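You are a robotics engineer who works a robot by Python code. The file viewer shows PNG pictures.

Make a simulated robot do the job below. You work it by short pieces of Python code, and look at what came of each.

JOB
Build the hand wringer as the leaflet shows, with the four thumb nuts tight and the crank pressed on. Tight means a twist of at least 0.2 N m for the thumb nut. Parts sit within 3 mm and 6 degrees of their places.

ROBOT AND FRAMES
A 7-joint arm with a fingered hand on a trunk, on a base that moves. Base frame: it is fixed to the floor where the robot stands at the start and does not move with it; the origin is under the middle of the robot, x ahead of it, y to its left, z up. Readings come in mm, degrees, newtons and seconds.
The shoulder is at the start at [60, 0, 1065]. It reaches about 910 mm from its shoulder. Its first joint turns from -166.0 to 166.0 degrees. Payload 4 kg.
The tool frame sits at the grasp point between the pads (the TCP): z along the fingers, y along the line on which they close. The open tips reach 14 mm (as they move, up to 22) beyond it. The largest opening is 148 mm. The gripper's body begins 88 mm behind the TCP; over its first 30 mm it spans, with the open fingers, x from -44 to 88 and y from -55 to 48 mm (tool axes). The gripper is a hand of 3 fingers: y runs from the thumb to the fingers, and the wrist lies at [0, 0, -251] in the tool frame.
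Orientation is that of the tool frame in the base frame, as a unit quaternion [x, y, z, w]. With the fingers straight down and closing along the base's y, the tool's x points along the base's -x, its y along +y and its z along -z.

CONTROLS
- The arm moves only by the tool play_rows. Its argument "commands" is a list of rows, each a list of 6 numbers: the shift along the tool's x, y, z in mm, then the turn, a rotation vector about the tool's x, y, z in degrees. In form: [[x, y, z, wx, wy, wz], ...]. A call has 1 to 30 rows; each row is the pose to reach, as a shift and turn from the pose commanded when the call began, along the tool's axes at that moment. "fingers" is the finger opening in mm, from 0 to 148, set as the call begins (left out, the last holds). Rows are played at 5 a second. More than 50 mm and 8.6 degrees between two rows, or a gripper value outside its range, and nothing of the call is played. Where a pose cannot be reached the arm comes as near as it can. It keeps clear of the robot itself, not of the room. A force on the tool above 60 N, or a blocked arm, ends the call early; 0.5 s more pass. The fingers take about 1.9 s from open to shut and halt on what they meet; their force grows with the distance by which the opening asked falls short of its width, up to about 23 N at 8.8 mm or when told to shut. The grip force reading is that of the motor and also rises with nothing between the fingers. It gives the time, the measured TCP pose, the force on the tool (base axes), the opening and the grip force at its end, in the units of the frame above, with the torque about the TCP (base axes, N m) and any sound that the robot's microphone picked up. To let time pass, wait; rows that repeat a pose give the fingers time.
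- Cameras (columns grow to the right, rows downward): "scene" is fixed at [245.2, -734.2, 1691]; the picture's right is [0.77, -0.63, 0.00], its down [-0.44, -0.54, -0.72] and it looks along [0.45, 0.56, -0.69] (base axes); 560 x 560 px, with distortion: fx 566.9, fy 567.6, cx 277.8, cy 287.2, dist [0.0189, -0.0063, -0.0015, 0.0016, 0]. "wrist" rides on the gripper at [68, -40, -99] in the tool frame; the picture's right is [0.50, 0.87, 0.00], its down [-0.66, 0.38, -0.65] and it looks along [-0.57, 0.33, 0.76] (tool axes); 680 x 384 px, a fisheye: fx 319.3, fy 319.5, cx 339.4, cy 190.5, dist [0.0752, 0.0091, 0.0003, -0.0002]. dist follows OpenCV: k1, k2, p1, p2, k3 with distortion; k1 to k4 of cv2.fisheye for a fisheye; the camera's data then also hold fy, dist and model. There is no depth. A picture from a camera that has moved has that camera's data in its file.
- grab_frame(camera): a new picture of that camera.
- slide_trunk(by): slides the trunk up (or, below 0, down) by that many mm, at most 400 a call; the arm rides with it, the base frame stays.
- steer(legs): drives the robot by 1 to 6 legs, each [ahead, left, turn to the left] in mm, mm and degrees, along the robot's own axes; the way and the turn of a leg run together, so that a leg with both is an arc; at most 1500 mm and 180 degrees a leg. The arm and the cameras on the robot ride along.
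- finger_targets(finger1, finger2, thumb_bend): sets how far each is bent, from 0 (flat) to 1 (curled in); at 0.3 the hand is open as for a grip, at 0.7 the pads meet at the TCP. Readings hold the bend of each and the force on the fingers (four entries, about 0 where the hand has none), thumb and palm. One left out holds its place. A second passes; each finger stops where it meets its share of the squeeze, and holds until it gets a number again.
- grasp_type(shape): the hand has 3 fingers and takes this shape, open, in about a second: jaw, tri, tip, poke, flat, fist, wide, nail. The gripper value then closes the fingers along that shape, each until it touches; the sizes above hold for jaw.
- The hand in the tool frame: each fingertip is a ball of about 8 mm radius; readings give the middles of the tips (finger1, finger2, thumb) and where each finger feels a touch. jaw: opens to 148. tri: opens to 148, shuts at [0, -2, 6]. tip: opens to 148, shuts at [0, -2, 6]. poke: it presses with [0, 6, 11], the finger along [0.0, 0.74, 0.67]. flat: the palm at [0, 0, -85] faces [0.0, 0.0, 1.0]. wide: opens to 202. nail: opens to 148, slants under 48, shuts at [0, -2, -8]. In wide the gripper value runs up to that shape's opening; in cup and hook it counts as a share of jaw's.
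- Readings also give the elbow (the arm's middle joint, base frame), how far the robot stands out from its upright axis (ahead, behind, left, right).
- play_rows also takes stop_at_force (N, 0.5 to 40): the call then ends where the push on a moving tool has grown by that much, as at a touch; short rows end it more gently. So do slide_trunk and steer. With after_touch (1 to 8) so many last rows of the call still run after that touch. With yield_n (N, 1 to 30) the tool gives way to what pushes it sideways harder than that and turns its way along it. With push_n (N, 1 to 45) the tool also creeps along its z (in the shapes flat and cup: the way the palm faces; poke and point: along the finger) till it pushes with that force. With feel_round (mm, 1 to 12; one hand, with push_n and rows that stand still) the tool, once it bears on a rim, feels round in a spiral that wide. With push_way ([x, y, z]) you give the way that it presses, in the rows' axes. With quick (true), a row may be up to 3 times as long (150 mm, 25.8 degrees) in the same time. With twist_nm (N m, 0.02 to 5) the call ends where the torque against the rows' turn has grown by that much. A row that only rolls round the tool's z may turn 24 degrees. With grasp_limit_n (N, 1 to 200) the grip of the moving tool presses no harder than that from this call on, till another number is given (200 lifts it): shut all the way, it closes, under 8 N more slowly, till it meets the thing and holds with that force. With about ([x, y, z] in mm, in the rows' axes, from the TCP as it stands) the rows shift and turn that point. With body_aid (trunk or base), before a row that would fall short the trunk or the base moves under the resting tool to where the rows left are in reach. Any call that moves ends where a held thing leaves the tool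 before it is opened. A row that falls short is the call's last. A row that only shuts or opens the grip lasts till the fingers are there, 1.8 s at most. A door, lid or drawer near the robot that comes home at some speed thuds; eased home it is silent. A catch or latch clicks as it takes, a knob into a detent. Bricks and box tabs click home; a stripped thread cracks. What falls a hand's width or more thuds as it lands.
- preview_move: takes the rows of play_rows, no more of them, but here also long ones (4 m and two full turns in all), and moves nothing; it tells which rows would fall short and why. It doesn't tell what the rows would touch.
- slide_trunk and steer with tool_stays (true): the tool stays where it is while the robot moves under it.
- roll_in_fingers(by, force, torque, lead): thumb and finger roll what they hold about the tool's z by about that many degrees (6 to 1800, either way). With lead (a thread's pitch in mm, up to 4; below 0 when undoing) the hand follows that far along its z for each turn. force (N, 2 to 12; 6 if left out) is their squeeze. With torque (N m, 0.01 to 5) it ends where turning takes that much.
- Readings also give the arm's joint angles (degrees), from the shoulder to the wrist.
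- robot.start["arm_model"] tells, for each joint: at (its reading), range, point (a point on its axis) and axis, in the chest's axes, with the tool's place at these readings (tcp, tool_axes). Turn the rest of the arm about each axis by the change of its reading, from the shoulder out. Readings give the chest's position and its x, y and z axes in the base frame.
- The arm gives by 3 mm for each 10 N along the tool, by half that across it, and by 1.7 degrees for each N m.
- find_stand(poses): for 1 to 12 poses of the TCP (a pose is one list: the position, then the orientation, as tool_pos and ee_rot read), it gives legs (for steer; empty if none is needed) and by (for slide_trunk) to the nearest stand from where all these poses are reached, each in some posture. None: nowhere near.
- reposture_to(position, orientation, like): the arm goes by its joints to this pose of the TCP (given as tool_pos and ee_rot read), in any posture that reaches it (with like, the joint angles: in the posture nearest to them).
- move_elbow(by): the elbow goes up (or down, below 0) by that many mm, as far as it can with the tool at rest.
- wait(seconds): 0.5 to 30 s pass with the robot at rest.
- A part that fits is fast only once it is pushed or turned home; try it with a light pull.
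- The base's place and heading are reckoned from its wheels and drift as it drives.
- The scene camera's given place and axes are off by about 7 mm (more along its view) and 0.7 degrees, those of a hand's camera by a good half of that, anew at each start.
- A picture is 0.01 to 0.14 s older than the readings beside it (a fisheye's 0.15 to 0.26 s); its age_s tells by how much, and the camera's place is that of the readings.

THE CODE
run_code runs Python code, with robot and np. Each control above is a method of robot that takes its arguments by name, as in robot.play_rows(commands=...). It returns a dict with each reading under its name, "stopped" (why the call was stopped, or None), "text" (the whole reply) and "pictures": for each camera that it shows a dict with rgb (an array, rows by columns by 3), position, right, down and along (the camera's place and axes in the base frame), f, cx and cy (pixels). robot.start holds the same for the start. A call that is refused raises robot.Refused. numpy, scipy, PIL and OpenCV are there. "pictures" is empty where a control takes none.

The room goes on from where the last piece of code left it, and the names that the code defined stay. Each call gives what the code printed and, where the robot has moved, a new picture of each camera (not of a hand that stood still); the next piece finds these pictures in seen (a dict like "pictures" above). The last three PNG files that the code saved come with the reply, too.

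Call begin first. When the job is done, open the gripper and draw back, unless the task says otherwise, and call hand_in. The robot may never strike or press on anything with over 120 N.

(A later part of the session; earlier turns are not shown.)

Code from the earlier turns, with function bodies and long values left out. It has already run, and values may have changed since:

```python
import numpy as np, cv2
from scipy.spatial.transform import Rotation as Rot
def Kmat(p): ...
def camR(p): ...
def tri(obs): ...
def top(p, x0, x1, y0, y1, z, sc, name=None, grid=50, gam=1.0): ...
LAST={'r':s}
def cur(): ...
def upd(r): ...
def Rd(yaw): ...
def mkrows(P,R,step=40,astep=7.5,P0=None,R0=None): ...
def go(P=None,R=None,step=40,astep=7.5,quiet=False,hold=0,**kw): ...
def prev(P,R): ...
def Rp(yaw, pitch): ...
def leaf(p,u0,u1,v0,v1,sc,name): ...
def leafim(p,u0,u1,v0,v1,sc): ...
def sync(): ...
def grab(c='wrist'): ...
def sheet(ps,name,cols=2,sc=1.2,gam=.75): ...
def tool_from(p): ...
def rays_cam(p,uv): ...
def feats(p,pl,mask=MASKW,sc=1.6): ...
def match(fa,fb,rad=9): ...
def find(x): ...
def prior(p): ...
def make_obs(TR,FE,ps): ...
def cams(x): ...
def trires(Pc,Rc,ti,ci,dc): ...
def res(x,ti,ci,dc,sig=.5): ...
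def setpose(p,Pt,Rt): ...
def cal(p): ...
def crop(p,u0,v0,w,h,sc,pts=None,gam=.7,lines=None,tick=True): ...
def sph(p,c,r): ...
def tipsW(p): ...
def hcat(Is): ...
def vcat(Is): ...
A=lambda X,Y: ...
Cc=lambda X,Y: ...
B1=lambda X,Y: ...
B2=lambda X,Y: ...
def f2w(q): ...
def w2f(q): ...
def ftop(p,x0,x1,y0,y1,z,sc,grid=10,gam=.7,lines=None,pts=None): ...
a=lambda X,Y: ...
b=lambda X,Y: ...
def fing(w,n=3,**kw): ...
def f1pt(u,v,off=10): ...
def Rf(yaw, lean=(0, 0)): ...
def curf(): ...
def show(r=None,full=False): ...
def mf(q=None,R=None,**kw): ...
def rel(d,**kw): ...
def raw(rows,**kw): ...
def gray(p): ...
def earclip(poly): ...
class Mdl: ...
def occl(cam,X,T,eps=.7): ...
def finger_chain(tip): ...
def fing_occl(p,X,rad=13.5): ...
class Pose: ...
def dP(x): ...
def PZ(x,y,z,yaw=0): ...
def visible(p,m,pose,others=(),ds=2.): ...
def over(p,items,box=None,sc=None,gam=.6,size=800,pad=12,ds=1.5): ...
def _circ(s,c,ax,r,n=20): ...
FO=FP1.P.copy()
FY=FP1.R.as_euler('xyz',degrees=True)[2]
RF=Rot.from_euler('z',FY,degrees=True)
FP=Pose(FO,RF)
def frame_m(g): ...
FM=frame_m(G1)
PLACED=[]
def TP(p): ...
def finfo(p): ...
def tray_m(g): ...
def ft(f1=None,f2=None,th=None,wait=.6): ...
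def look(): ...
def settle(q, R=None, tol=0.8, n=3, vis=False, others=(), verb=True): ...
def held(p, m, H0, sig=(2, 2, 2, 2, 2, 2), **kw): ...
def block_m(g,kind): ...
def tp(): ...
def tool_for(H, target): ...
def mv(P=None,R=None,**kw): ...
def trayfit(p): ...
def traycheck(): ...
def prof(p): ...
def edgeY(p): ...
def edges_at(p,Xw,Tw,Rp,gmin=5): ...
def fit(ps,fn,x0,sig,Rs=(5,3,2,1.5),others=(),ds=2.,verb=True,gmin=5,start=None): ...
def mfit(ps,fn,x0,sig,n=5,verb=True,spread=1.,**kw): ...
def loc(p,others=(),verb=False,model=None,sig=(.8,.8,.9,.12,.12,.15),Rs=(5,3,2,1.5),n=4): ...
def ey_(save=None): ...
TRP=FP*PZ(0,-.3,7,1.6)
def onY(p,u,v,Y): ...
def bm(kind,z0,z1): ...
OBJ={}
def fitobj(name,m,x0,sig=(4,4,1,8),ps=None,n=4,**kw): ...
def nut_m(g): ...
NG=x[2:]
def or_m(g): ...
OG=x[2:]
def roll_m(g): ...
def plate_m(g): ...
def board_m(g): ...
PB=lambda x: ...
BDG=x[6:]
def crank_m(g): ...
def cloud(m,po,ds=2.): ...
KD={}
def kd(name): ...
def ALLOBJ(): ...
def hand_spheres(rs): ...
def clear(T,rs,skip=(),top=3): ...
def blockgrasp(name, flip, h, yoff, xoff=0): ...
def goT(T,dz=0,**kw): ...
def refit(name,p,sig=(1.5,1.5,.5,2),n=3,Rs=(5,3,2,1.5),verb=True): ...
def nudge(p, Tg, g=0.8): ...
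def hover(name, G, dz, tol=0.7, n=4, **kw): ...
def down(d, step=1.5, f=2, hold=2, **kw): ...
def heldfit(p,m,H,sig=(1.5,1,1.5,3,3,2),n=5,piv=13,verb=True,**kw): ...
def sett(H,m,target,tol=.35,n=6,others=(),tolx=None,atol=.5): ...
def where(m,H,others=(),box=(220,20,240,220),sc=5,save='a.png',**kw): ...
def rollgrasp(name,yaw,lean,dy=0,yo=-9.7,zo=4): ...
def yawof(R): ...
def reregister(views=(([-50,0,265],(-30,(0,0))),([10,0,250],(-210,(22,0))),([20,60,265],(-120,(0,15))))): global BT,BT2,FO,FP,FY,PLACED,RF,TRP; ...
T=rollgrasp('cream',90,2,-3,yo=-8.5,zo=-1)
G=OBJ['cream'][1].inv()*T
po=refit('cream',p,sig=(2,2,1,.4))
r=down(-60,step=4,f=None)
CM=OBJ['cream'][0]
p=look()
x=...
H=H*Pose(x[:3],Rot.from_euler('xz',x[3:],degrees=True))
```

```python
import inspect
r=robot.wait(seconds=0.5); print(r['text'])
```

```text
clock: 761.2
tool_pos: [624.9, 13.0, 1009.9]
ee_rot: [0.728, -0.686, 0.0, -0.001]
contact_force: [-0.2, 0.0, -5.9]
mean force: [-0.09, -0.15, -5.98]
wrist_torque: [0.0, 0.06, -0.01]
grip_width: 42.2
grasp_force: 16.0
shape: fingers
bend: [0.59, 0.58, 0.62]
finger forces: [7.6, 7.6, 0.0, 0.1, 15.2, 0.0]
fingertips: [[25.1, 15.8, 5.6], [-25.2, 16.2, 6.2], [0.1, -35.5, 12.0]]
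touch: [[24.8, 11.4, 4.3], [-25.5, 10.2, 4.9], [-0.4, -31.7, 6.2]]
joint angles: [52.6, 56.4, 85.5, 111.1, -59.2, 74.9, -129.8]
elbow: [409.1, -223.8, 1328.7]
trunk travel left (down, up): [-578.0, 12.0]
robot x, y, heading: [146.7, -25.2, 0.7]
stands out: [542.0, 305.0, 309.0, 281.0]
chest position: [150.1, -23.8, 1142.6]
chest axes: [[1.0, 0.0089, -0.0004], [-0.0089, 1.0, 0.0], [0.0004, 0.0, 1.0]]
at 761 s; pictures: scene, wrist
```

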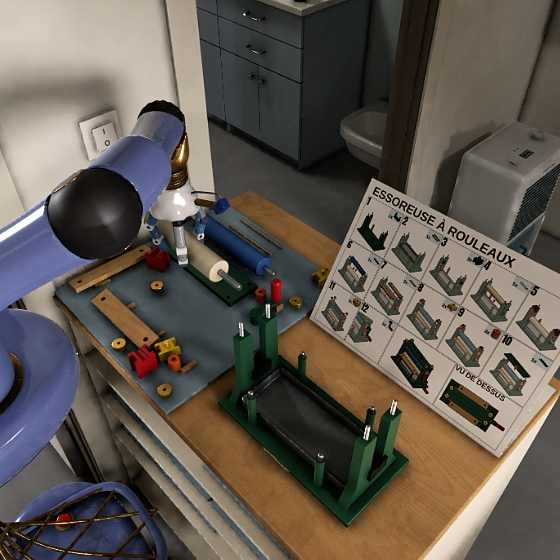

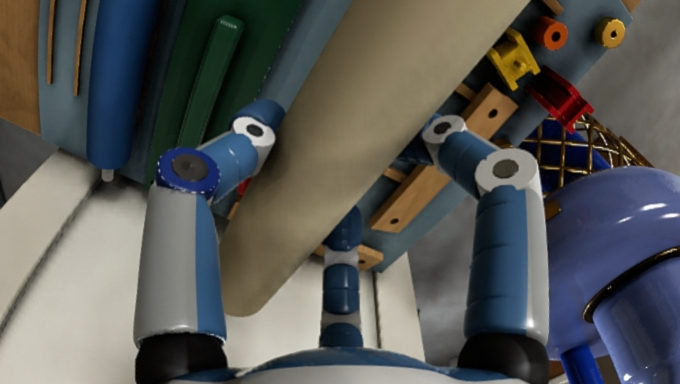

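```python
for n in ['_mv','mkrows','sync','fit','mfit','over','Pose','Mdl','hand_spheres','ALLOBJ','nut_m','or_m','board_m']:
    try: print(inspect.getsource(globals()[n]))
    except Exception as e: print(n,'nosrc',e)
print(NG,OG,BDG)
for k,(m,po) in OBJ.items(): print(k,FP.inv()*po)
```

```text
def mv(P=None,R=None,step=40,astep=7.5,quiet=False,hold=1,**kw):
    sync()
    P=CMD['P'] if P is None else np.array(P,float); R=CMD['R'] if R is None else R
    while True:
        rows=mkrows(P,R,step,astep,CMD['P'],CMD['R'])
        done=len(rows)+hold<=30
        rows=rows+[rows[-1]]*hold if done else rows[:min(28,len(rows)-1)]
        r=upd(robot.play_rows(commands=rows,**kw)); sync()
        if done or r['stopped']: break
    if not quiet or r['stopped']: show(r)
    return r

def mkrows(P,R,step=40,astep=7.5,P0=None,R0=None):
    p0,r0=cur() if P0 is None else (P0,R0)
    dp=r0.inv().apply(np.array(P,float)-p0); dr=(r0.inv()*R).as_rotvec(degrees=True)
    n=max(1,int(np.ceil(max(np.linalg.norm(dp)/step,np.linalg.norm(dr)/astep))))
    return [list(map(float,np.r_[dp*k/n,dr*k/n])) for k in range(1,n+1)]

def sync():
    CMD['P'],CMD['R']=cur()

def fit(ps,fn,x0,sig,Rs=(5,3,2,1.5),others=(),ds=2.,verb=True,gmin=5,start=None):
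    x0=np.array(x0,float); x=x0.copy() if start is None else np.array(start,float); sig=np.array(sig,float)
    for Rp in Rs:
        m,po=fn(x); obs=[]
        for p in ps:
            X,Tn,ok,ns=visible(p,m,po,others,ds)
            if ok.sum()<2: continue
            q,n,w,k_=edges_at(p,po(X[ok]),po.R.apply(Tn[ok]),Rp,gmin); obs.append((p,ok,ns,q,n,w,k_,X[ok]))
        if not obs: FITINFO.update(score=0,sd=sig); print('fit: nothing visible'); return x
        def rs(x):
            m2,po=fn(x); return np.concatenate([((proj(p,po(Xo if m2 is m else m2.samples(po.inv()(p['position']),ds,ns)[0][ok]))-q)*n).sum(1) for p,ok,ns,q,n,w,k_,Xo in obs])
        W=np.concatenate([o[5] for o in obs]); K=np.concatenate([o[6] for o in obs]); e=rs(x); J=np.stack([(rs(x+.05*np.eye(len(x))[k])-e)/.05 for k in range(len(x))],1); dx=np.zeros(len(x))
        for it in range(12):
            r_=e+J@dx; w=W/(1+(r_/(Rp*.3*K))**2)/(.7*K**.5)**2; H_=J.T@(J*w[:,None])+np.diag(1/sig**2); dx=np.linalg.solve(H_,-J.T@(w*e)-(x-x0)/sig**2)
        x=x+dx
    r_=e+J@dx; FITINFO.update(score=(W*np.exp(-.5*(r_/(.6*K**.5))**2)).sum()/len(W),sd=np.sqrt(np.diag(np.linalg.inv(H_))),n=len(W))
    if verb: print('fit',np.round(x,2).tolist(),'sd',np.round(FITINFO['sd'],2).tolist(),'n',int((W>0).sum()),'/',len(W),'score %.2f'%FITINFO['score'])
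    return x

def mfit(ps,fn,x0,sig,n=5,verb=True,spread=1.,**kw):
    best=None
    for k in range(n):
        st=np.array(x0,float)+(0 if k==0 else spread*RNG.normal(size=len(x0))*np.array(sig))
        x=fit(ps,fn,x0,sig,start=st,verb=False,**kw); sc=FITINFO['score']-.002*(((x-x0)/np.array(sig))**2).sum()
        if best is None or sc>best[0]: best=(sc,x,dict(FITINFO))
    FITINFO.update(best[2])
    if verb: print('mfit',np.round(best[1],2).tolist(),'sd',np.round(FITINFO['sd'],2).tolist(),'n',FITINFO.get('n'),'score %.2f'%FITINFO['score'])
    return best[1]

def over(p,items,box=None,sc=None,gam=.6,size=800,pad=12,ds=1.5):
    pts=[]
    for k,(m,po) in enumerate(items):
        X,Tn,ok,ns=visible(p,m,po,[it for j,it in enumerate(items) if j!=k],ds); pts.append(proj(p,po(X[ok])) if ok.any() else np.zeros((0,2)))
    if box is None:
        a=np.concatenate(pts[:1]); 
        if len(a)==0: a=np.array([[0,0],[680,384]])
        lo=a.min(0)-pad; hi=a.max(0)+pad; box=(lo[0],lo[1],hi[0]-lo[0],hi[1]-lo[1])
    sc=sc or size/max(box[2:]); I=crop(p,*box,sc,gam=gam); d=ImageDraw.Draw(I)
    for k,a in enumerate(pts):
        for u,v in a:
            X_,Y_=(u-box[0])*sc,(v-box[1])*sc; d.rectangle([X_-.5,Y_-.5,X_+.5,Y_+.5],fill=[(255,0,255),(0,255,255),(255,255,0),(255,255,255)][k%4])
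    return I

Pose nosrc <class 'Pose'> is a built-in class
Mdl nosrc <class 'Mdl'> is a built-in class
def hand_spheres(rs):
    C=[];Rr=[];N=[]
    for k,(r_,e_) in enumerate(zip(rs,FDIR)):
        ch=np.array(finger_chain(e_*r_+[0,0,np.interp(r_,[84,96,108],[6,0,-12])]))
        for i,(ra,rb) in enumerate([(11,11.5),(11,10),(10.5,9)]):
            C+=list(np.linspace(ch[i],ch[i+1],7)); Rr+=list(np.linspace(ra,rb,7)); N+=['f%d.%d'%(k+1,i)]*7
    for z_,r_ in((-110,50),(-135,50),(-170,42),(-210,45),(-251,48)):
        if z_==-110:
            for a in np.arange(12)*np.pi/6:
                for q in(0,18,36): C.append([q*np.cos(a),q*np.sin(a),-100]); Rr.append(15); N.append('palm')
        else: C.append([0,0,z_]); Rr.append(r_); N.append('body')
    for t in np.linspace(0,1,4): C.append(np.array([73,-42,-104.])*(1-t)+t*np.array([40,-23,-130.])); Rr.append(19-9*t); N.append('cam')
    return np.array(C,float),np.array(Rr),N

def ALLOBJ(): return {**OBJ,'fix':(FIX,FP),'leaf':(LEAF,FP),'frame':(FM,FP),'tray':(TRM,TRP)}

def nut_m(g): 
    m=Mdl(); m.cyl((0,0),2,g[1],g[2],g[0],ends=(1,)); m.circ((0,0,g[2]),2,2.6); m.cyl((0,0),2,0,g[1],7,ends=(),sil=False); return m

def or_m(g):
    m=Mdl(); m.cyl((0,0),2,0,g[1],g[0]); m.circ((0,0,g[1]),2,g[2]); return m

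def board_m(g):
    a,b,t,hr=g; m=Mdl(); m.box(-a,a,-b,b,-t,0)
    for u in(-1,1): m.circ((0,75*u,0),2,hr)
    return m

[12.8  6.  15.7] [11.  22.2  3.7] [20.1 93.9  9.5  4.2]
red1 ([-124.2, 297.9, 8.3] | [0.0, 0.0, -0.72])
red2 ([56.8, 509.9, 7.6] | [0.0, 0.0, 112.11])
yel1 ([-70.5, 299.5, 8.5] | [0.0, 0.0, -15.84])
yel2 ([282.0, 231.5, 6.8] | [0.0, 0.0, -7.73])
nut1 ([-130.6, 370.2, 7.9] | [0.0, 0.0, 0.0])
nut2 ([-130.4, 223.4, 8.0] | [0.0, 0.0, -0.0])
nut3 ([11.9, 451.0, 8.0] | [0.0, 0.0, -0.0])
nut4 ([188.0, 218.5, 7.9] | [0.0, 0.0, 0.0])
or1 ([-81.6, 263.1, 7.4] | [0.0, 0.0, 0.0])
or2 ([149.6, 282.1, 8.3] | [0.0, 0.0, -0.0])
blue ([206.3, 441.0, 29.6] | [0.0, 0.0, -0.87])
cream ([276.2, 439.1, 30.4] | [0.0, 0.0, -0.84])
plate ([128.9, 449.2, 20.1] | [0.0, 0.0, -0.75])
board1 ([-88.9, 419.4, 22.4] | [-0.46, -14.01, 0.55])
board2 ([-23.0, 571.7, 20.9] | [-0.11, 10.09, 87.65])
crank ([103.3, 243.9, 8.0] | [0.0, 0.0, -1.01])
at 761 s; pictures: none, as the robot has not moved
```

```python
del OBJ['cream']; KD.clear()
mf([30,380,275],Rf(89),step=20,hold=2)
r=upd(robot.steer(legs=[[-4,-147,0]])); sync(); show(r); print(r['robot x, y, heading'],r['finger forces'],r['stands out'])
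prev(f2w([0,0,275]),Rf(89))
p=look(); over(p,[(CM,TP(p)*H),(FM,FP)],box=(0,0,680,384),sc=1.6).save('a.png')
```

```text
t=763 f [ 29.8 379.4 277.8] yaw 89.4 z [0.001, 0.001] F [-1.   0.2 -6. ] T [-0.02, 0.06, -0.01] w 41.6 gf 15.2 j7 -135.5   ['mean force: [-0.09, -0.27, -5.56]', 'touch: [[24.2, 11.3, 3.5], [-26.3, 9.4, 5.3], [0.6, -31.1, 5.5]]', "joints allow a turn about the tool's z of: [340.0, -50.0]"]
t=765 f [ 16.8 233.5 275.4] yaw 89.4 z [0.001, 0.001] F [ 0.4  1.1 -5.5] T [-0.08, 0.07, 0.01] w 41.6 gf 15.5 j7 -135.4   ['touch: [[23.1, 10.6, 4.5], [-25.7, 9.4, 5.2], [0.3, -31.8, 6.1]]']
[147.0, -170.0, 0.2] [7.5, 7.7, 0.0, 0.1, 15.3, 0.0] [531.0, 310.0, 310.0, 278.0]
every row is in reach
fingertips at the last pose, as now bent (base frame): [[595.0, -394.0, 1130.0], [592.0, -345.0, 1129.0], [645.0, -368.0, 1123.0]]
at 765 s; pictures: scene, wrist, a.png
```

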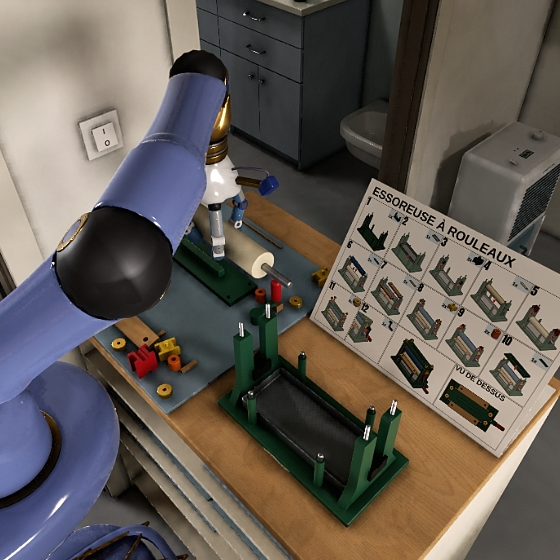

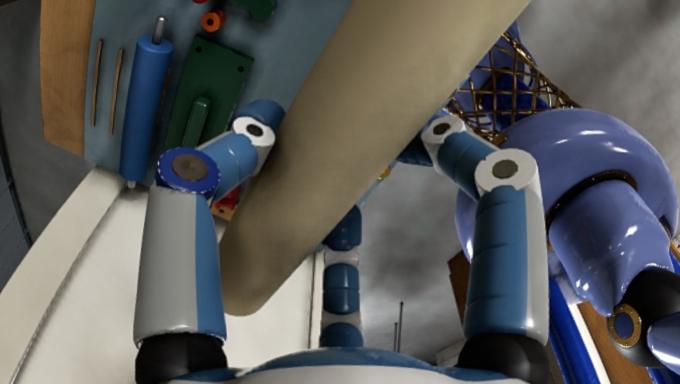

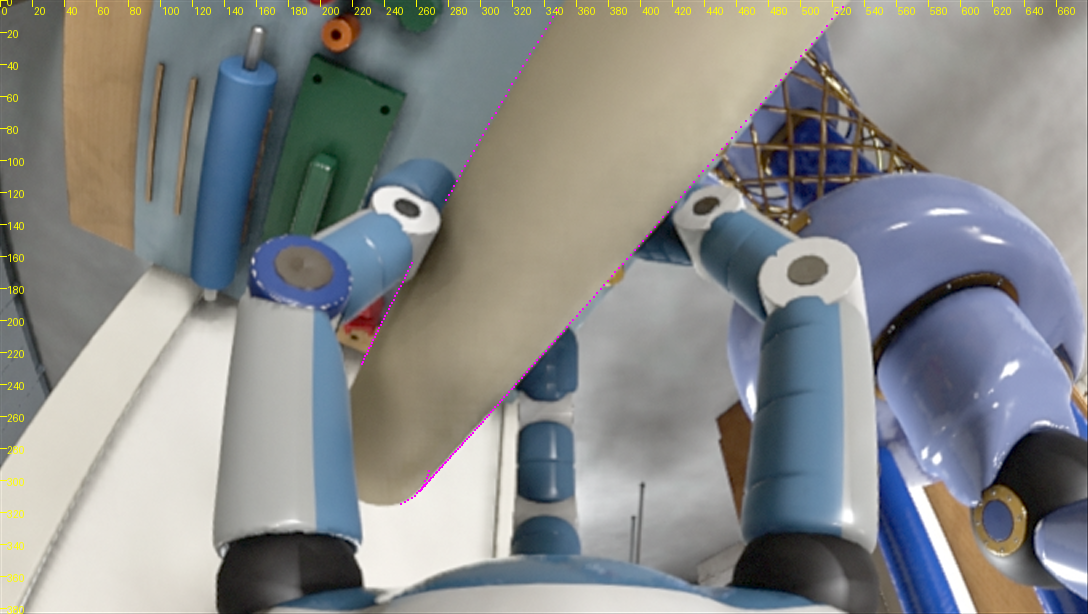

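```python
ps=[]
for q,yw in (([-50,-20,275],80),([-50,-120,275],60),([-20,-100,275],20)):
    r=mf(q,Rf(yw),step=25,astep=5,hold=3); ps.append(look()); print(r['elbow'],r['joint angles'])
sheet(ps,'a.png')
```

```text
t=768 f [-51.7 -21.2 274.6] yaw 80.0 z [-0.002, 0.003] F [ 1.5  0.8 -5.4] T [-0.03, 0.04, -0.02] w 42.0 gf 15.3 j7 -158.9   ['mean force: [-0.38, -0.84, -6.03]', 'touch: [[23.5, 10.8, 3.7], [-25.8, 9.6, 4.5], [-0.1, -30.6, 5.8]]', "joints allow a turn about the tool's z of: [360.0, -20.0]"]
[246.5, -449.5, 1331.9] [90.0, 57.0, 102.7, 99.1, -55.2, 95.6, -158.9]
t=769 f [ -48.2 -119.   274.9] yaw 60.1 z [0.005, -0.004] F [ 0.2  0.3 -7.6] T [0.06, 0.07, -0.02] w 42.0 gf 15.7 j7 -155.3   ['mean force: [-0.12, -0.46, -6.13]', 'touch: [[23.5, 11.4, 4.5], [-25.8, 9.8, 3.5], [0.1, -32.1, 5.3]]', "joints allow a turn about the tool's z of: [360.0, -20.0]"]
[248.5, -451.6, 1326.4] [88.8, 57.9, 94.7, 83.7, -58.4, 97.1, -155.3]
t=772 f [ -20.6 -100.8  275.2] yaw 20.1 z [-0.002, 0.002] F [-0.7 -0.2 -6.9] T [0.05, 0.05, -0.02] w 41.9 gf 15.3 j7 -115.9   ['mean force: [0.12, 0.27, -5.95]', 'touch: [[24.1, 11.0, 3.4], [-24.6, 10.0, 4.2], [0.1, -31.9, 5.3]]', "joints allow a turn about the tool's z of: [320.0, -60.0]"]
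[277.3, -433.2, 1344.9] [83.1, 52.7, 87.0, 80.6, -52.6, 93.4, -115.9]
at 772 s; pictures: scene, wrist, a.png
```

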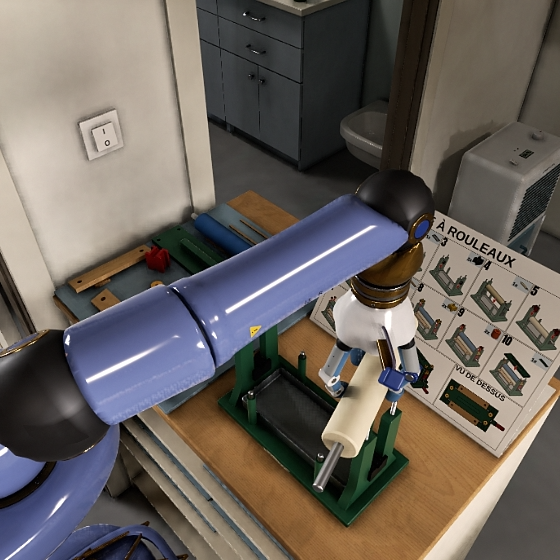

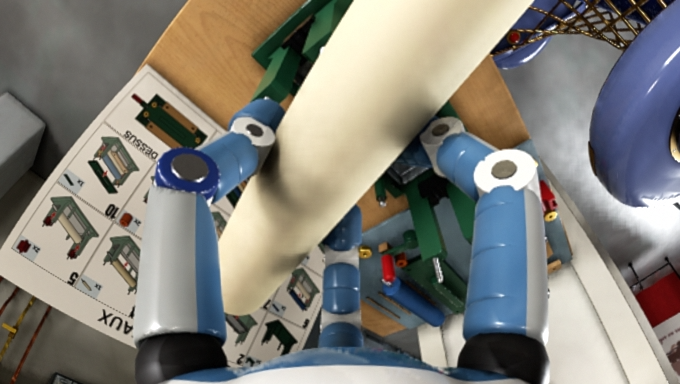

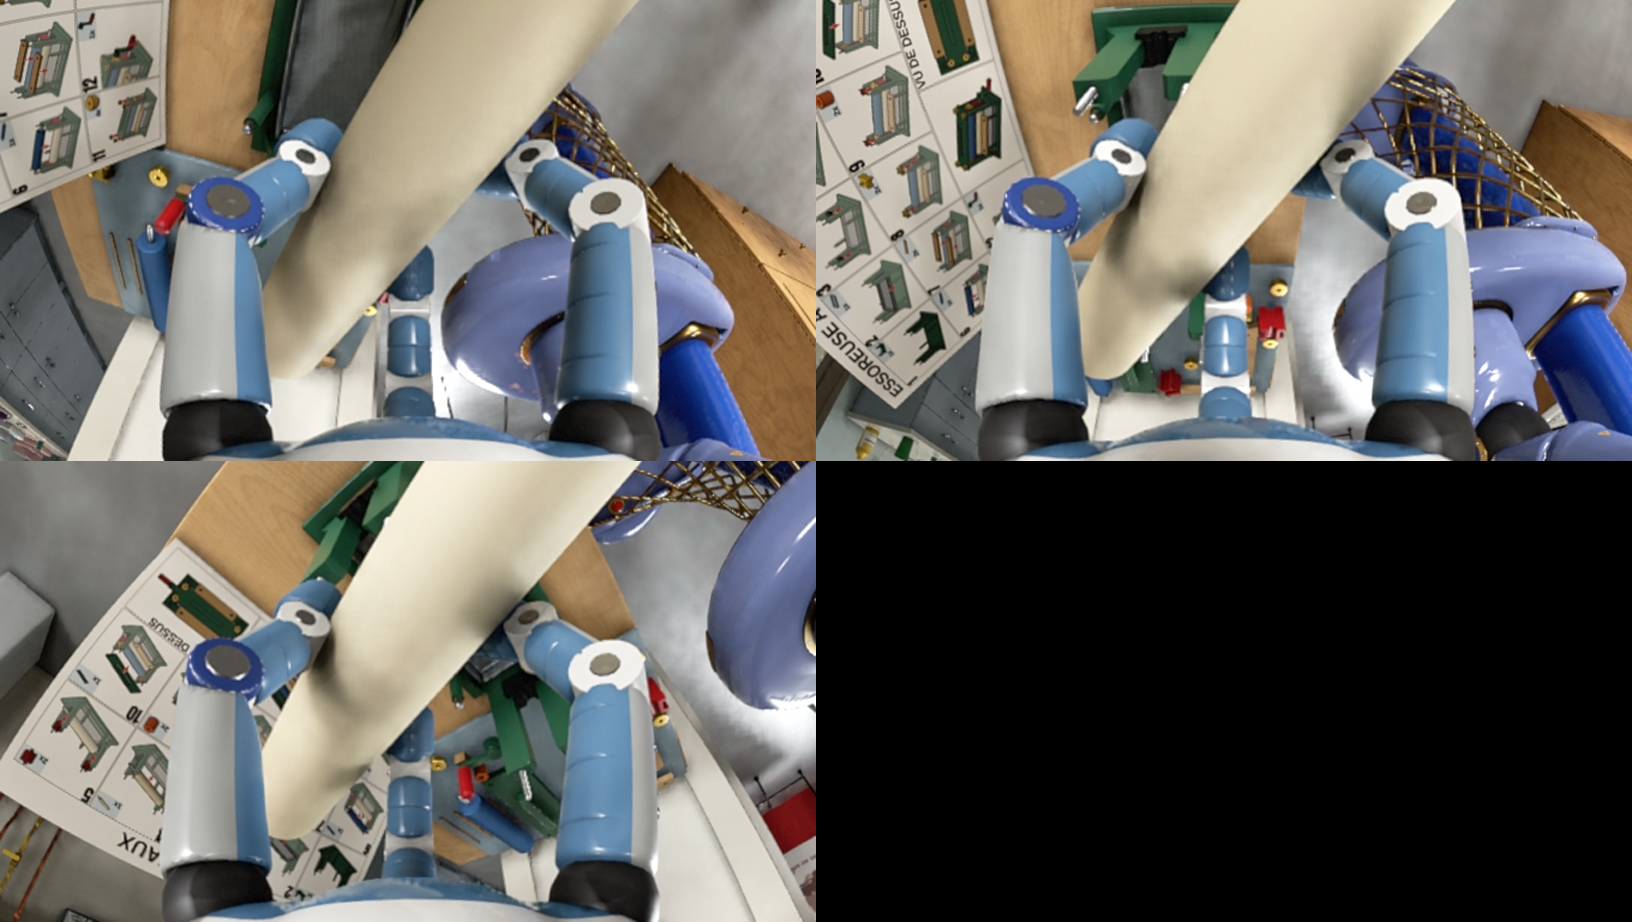

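```python
for q,yw in (([-90,-20,275],20),([-90,90,275],50)):
    r=mf(q,Rf(yw),step=25,astep=5,hold=3,quiet=True); ps.append(look())
def rereg_apply(x):
    global FO,FY,RF,FP,TRP
    N=FP*PZ(x[0],x[1],0,x[2]); D_=N*FP.inv()
    for k in OBJ: OBJ[k]=(OBJ[k][0],D_*OBJ[k][1])
    PLACED[:]=[(m,D_*po) for m,po in PLACED]; TRP=D_*TRP
    FP=N; FO=N.P.copy(); FY=N.R.as_euler('xyz',degrees=True)[2]; RF=Rot.from_euler('z',FY,degrees=True); KD.clear()
_visible0=visible
def visible(p,m,po,others,ds):
    ex=[h for h in p.get('heldocc',[]) if h[0] is not m]
    return _visible0(p,m,po,list(others)+ex,ds)
for p in ps: p['heldocc']=[(CM,TP(p)*H)]
x=mfit(ps,lambda x:(FM,FP*PZ(x[0],x[1],0,x[2])),np.zeros(3),[5,5,1],n=6,Rs=(10,6,4,2),ds=3,others=PLACED)
N=FP*PZ(x[0],x[1],0,x[2])
vcat([hcat([over(p,[(FM,N)],box=(120,0,440,330),sc=1.6) for p in pp]) for pp in (ps[:3],ps[3:]+ps[:1])]).save('a.png')
```

```text
mfit [1.45, 1.02, 0.4] sd [0.04, 0.03, 0.02] n 2193 score 0.48
at 775 s; pictures: scene, wrist
```

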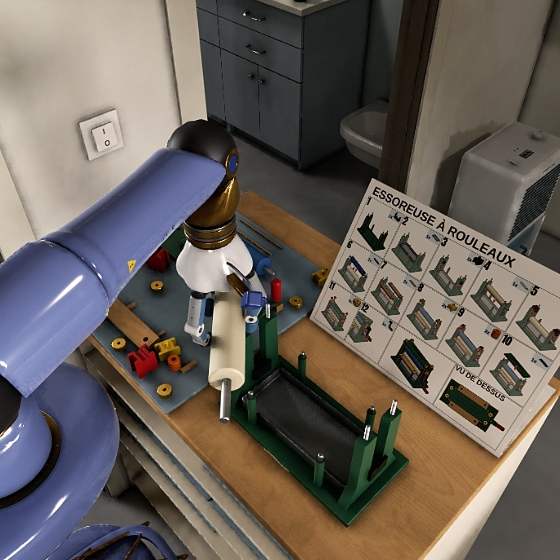

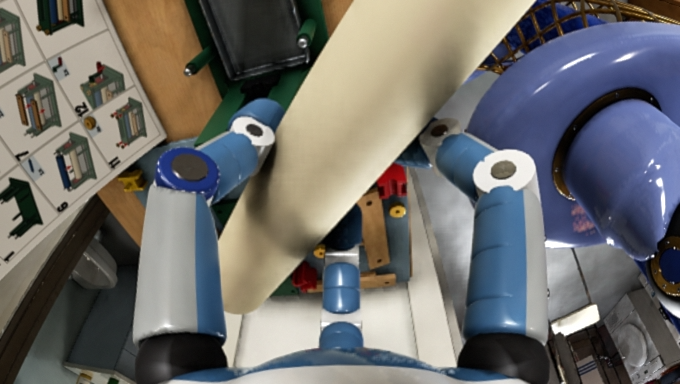

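```python
I=vcat([hcat([over(p,[(FM,N)],box=(120,0,440,330),sc=1.3) for p in pp]) for pp in (ps[:3],ps[3:]+ps[:1])]); print(I.size); I.save('b.png')
rereg_apply(x)
pl_=[loc(p) for p in ps]
for p in pl_: print(finfo(p),np.round(p['sd'],2))
```

```text
(1716, 858)
[-52.66, -21.12, 274.44] rot [0.13, -0.13, 79.67] corr [0.4, 0.1, -0.7, -0.0, -0.1, 0.1] [0.5 0.6 0.8 0.1 0.1 0.1]
[-50.06, -118.68, 275.21] rot [-0.25, -0.01, 59.71] corr [-0.0, 0.5, -0.2, 0.0, 0.0, -0.0] [0.2 0.2 0.4 0.1 0.1 0.1]
[-22.29, -101.65, 276.05] rot [-0.02, 0.17, 19.7] corr [-0.0, 0.1, 0.2, -0.2, -0.0, 0.1] [0.2 0.1 0.3 0.  0.1 0. ]
[-90.43, -19.94, 275.24] rot [0.01, -0.02, 19.93] corr [0.4, -0.7, -0.2, -0.1, -0.2, 0.3] [0.2 0.2 0.2 0.1 0.1 0.1]
[-89.42, 90.42, 275.37] rot [-0.26, 0.16, 49.34] corr [-0.1, 0.1, -0.4, -0.0, -0.1, 0.3] [0.3 0.4 0.5 0.1 0.1 0.1]
at 775 s; pictures: b.png
```

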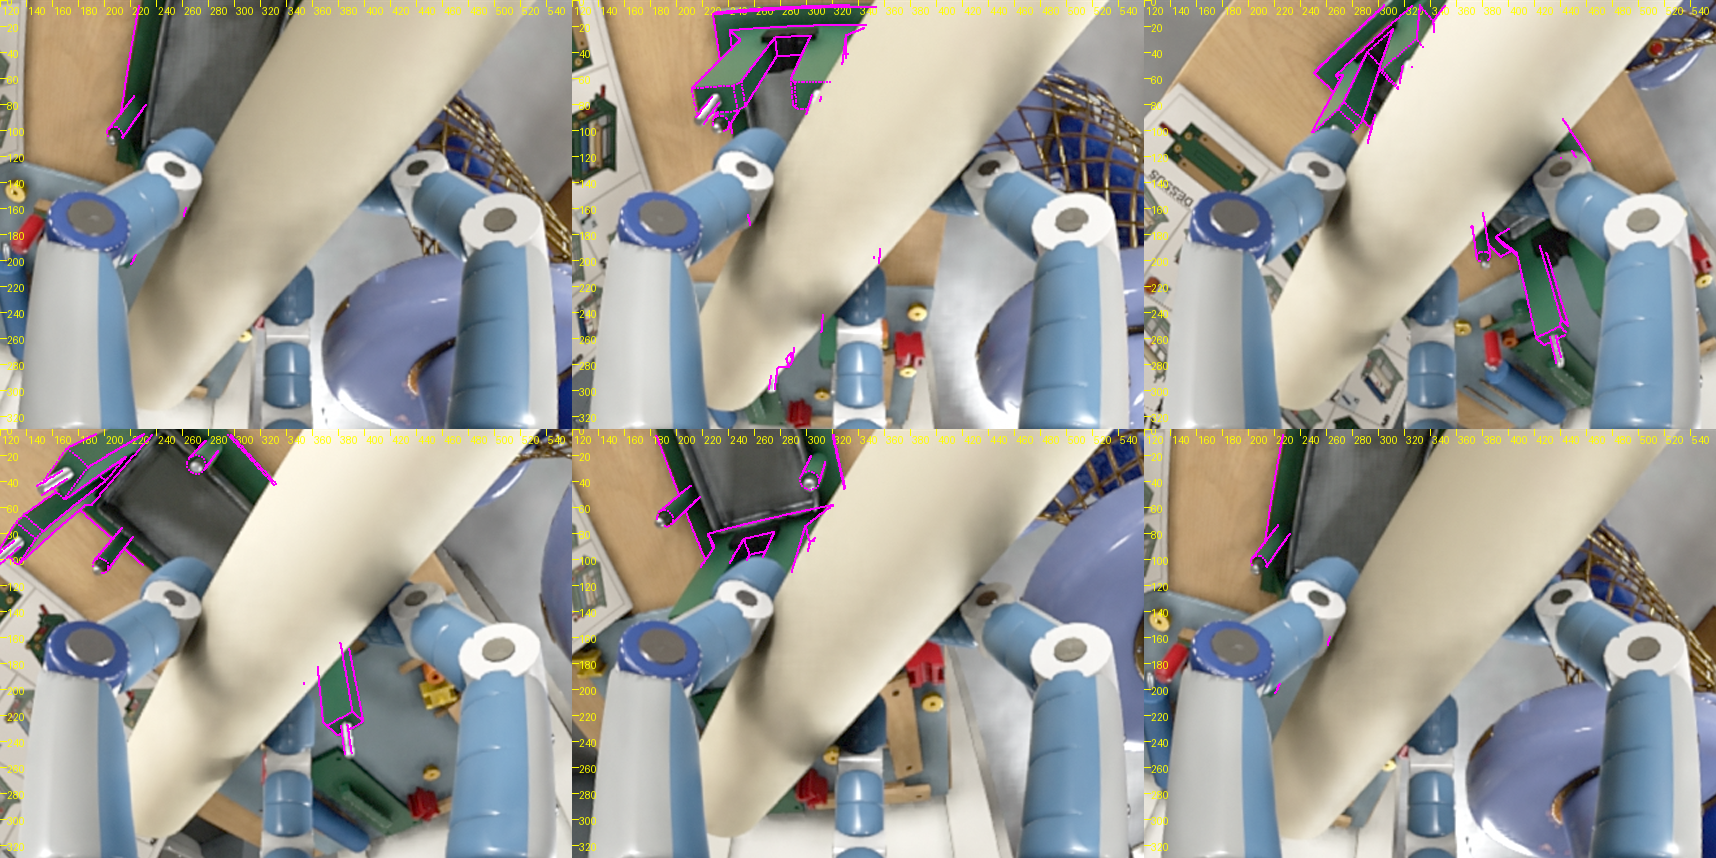

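```python
for z in (230,180,130,80):
    q,Rq=tool_for(H,PZ(0,0,z)); print(z,q,clear(Pose(f2w(q),Rq),(49,49,42)))
q,Rq=tool_for(H,PZ(0,0,265)); mf(q,Rq,step=25,astep=5)
q,Rq=tool_for(H,PZ(0,0,200)); r=mf(q,Rq,step=10,hold=3); print(r['joint angles'],r['elbow'])
p=look(); H2=heldfit(p,CM,H,sig=(1.5,2,1.5,1.5,.1,1.5),piv=0); print(H,H2)
p=where(CM,H2,box=(140,0,420,330),sc=2.6,save='a.png')
s=robot.grab_frame(camera='scene')['pictures']['scene']; print(s.keys())
prev(*[f(tool_for(H,PZ(0,0,78))) for f in (lambda t:f2w(t[0]),lambda t:t[1])])
```

```text
230 [-10.5  -2.9 228.4] [(71.0, 'frame', 'f1.2'), (inf, 'blue', 'f1.0'), (inf, 'board1', 'f1.0')]
180 [-10.5  -2.9 178.4] [(56.7, 'frame', 'f1.2'), (inf, 'blue', 'f1.0'), (inf, 'board1', 'f1.0')]
130 [-10.5  -2.9 128.4] [(34.2, 'frame', 'f1.2'), (75.9, 'tray', 'f1.2'), (inf, 'blue', 'f1.0')]
80 [-10.5  -2.9  78.4] [(11.6, 'frame', 'f1.2'), (26.6, 'tray', 'f1.2'), (inf, 'blue', 'f1.0')]
t=777 f [-10.8  -3.8 262.7] yaw 91.4 z [0.033, 0.02] F [-0.   0.7 -5.9] T [-0.04, 0.05, 0.02] w 41.1 gf 15.4 j7 -165.9   ['touch: [[22.4, 10.9, 3.3], [-24.2, 10.3, 4.4], [-0.8, -32.7, 5.3]]', "joints allow a turn about the tool's z of: [360.0, -10.0]"]
t=780 f [ -9.7  -2.6 199.5] yaw 90.9 z [0.043, 0.018] F [-0.4 -0.2 -6.1] T [-0.06, 0.06, 0.0] w 41.1 gf 15.4 j7 -162.4   ['mean force: [-0.16, 0.13, -6.28]', 'touch: [[22.5, 10.1, 4.2], [-24.4, 10.5, 4.1], [0.0, -31.8, 5.2]]', "joints allow a turn about the tool's z of: [360.0, -10.0]"]
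[83.3, 66.6, 98.5, 103.3, -65.2, 89.6, -162.4] [278.9, -471.9, 1282.5]
mfit [0.45, -0.34, 0.42, -1.06, -0.0, -0.47] sd [0.04, 1.17, 0.11, 0.13, 0.1, 0.06] n 270 score 0.89
([-2.7, -10.6, -1.2] | [179.02, -2.13, -89.03]) ([-2.4, -11.1, -1.6] | [177.94, -2.12, -88.55])
held at ([1.1, 1.7, 202.5] | [-0.92, -0.35, -0.45]) [-0.1, 1.1, 0.2, 0.1, 0.0, 0.1]
dict_keys(['position', 'right', 'down', 'along', 'f', 'cx', 'cy', 'fy', 'dist', 'model', 'age_s', 'rgb'])
every row is in reach
fingertips at the last pose, as now bent (base frame): [[586.0, -394.0, 930.0], [583.0, -348.0, 931.0], [635.0, -368.0, 925.0]]
at 780 s; pictures: scene, wrist, a.png
```

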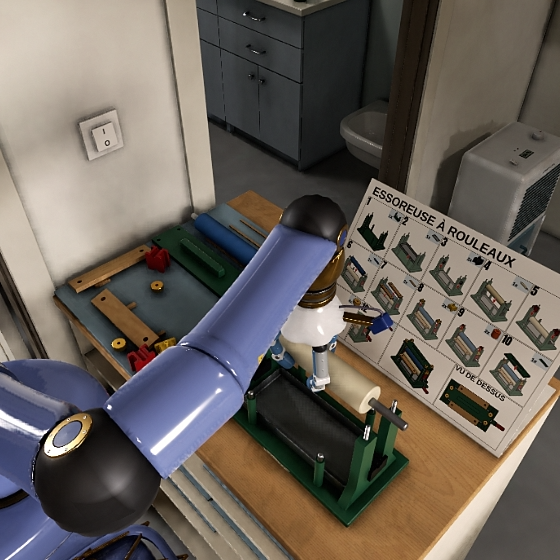

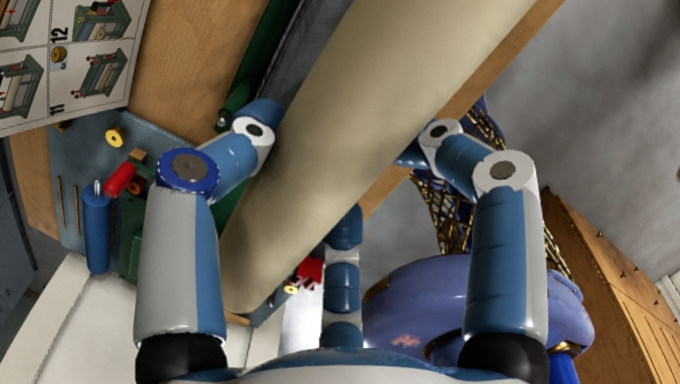

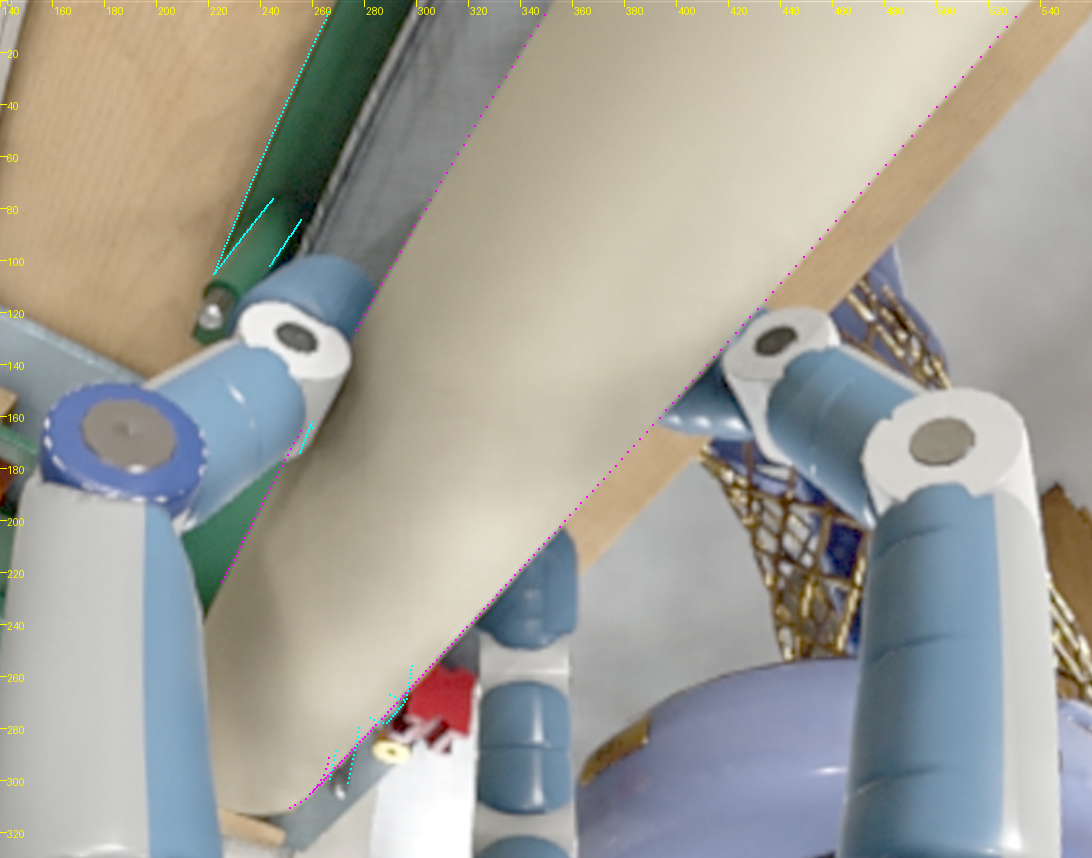

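```python
H=H2
q,Rq=tool_for(H,PZ(0,0,190)); mf(q,Rq,step=3,astep=1,hold=2,quiet=True)
down(60,step=4,f=3)
p=look(); H2=heldfit(p,CM,H,sig=(1.5,2,1.5,1.5,.1,1.5),piv=0); print(H2)
p=where(CM,H2,box=(140,0,420,330),sc=2.2,save='a.png')
def sgrab():
    s=dict(robot.grab_frame(camera='scene')['pictures']['scene']); s['position']=np.array(s['position'],float); return s
s=sgrab()
crop(s,300,340,140,190,6,gam=.6).save('b.png')
```

```text
t=784 f [-12.6  -1.  126.7] yaw 91.2 z [0.036, 0.034] F [ 0.1  0.1 -5.3] T [-0.01, 0.03, 0.0] w 41.1 gf 15.6 j7 -160.9   ['mean force: [-0.66, 0.63, -6.52]', 'touch: [[21.5, 9.7, 4.1], [-23.6, 9.9, 4.2], [-0.4, -32.0, 4.7]]', "joints allow a turn about the tool's z of: [360.0, -10.0]"]
mfit [0.03, -0.2, 0.03, -0.07, -0.0, 0.02] sd [0.04, 1.2, 0.11, 0.13, 0.1, 0.06] n 268 score 0.91
([-2.2, -11.1, -1.6] | [177.87, -2.12, -88.57])
held at ([-0.3, 2.2, 128.7] | [-0.26, -0.01, -0.13]) [0.5, 1.0, -0.6, -0.0, -0.0, 0.1]
at 784 s; pictures: scene, wrist, a.png, b.png
```

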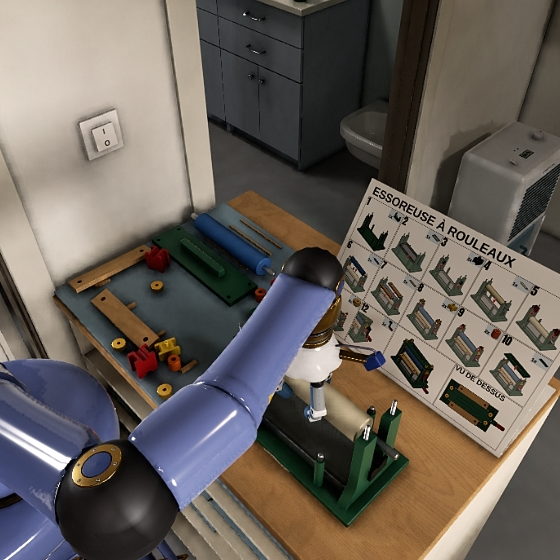

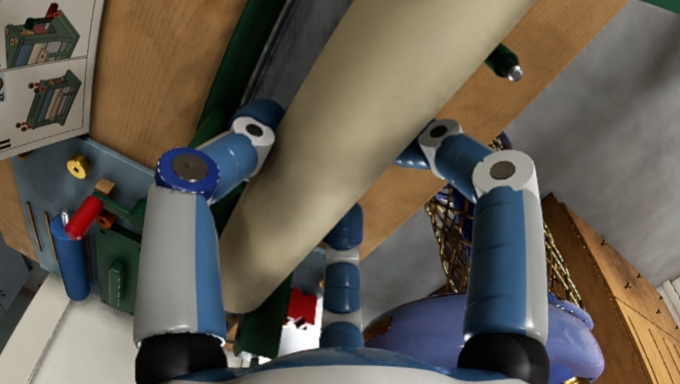

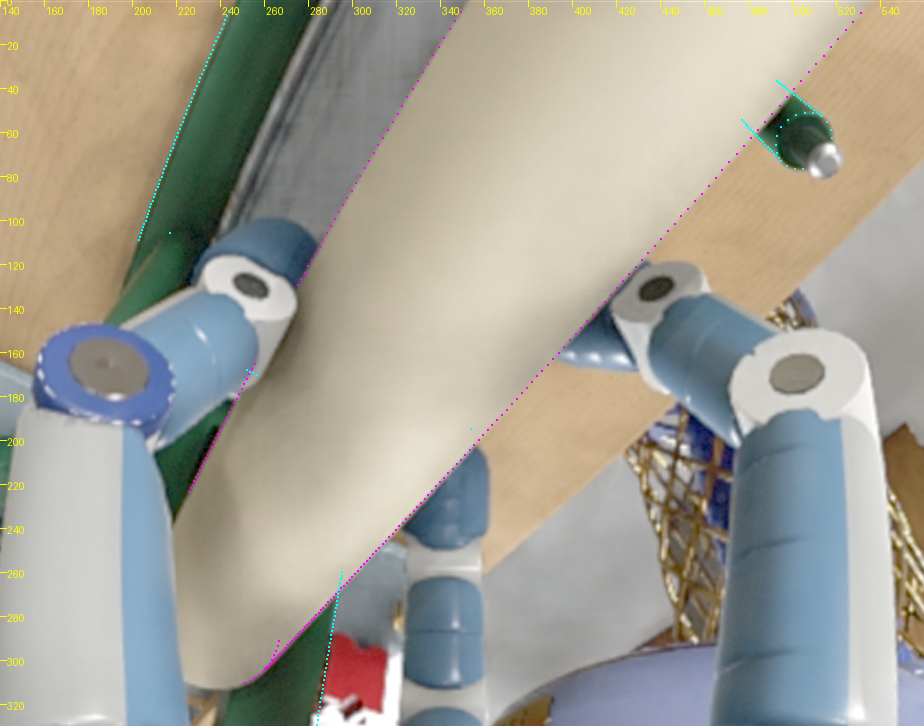

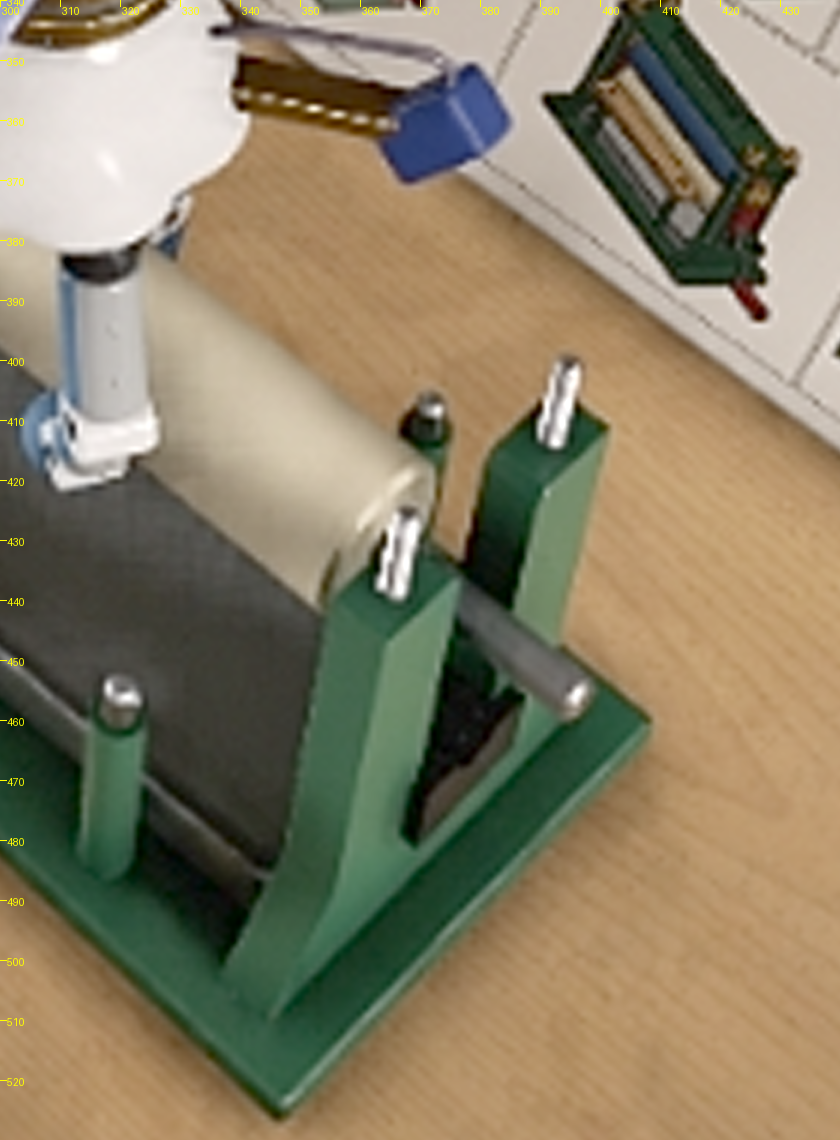

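```python
def scam(s,C):   # C: camera pose in frame axes
    q=dict(s); W=FP*C; q['position']=W.P; q['right'],q['down'],q['along']=W.R.as_matrix().T; return q
s0=dict(robot.start['pictures']['scene']); s0['position']=np.array(s0['position'],float)
U,_,Vt=np.linalg.svd(camR(s0)); C0=FP.inv()*Pose(s0['position'],Rot.from_matrix(U@Vt))
sA=scam(s0,C0); Cw=FP*C0
# model moved instead of the camera; pivot at frame centre
x=mfit([sA],lambda x:(FM,FP*PZ(0,0,80)*dP(x)*PZ(0,0,-80)),np.zeros(6),[12,12,12,.7,.7,.7],n=12,Rs=(8,5,3,2,1.5,1.2),ds=3)
Dm=PZ(0,0,80)*dP(x)*PZ(0,0,-80); SC=Dm.inv()*C0; print(SC,C0)
def slook(): return scam(sgrab(),SC)
s=slook()
hcat([over(scam(s0,SC),[(FM,FP)],box=(210,290,210,240),sc=4),over(s,[(CM,TP(p)*H2),(FM,FP)],box=(310,380,105,120),sc=8)]).save('a.png')
x=mfit([s],lambda x:(CM,TP(p)*H2*dP(x)),np.zeros(6),[1,3,1,.3,.1,.3],n=5,Rs=(2.5,2,1.5),ds=1.5,others=[(FM,FP)]); print(FP.inv()*TP(p)*H2*dP(x))
```

```text
mfit [-2.08, 0.58, -5.34, 0.11, -0.23, 0.14] sd [0.17, 0.13, 0.37, 0.05, 0.06, 0.03] n 1474 score 0.76
([-389.7, -334.8, 838.5] | [-134.22, 0.08, -43.8]) ([-393.9, -336.7, 831.0] | [-133.99, -0.0, -43.66])
mfit [-0.42, 1.77, -0.66, -0.17, -0.0, 0.4] sd [0.46, 0.37, 0.84, 0.24, 0.1, 0.15] n 485 score 0.39
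([-0.7, 4.0, 128.0] | [-0.43, -0.0, 0.28])
at 784 s; pictures: a.png
```

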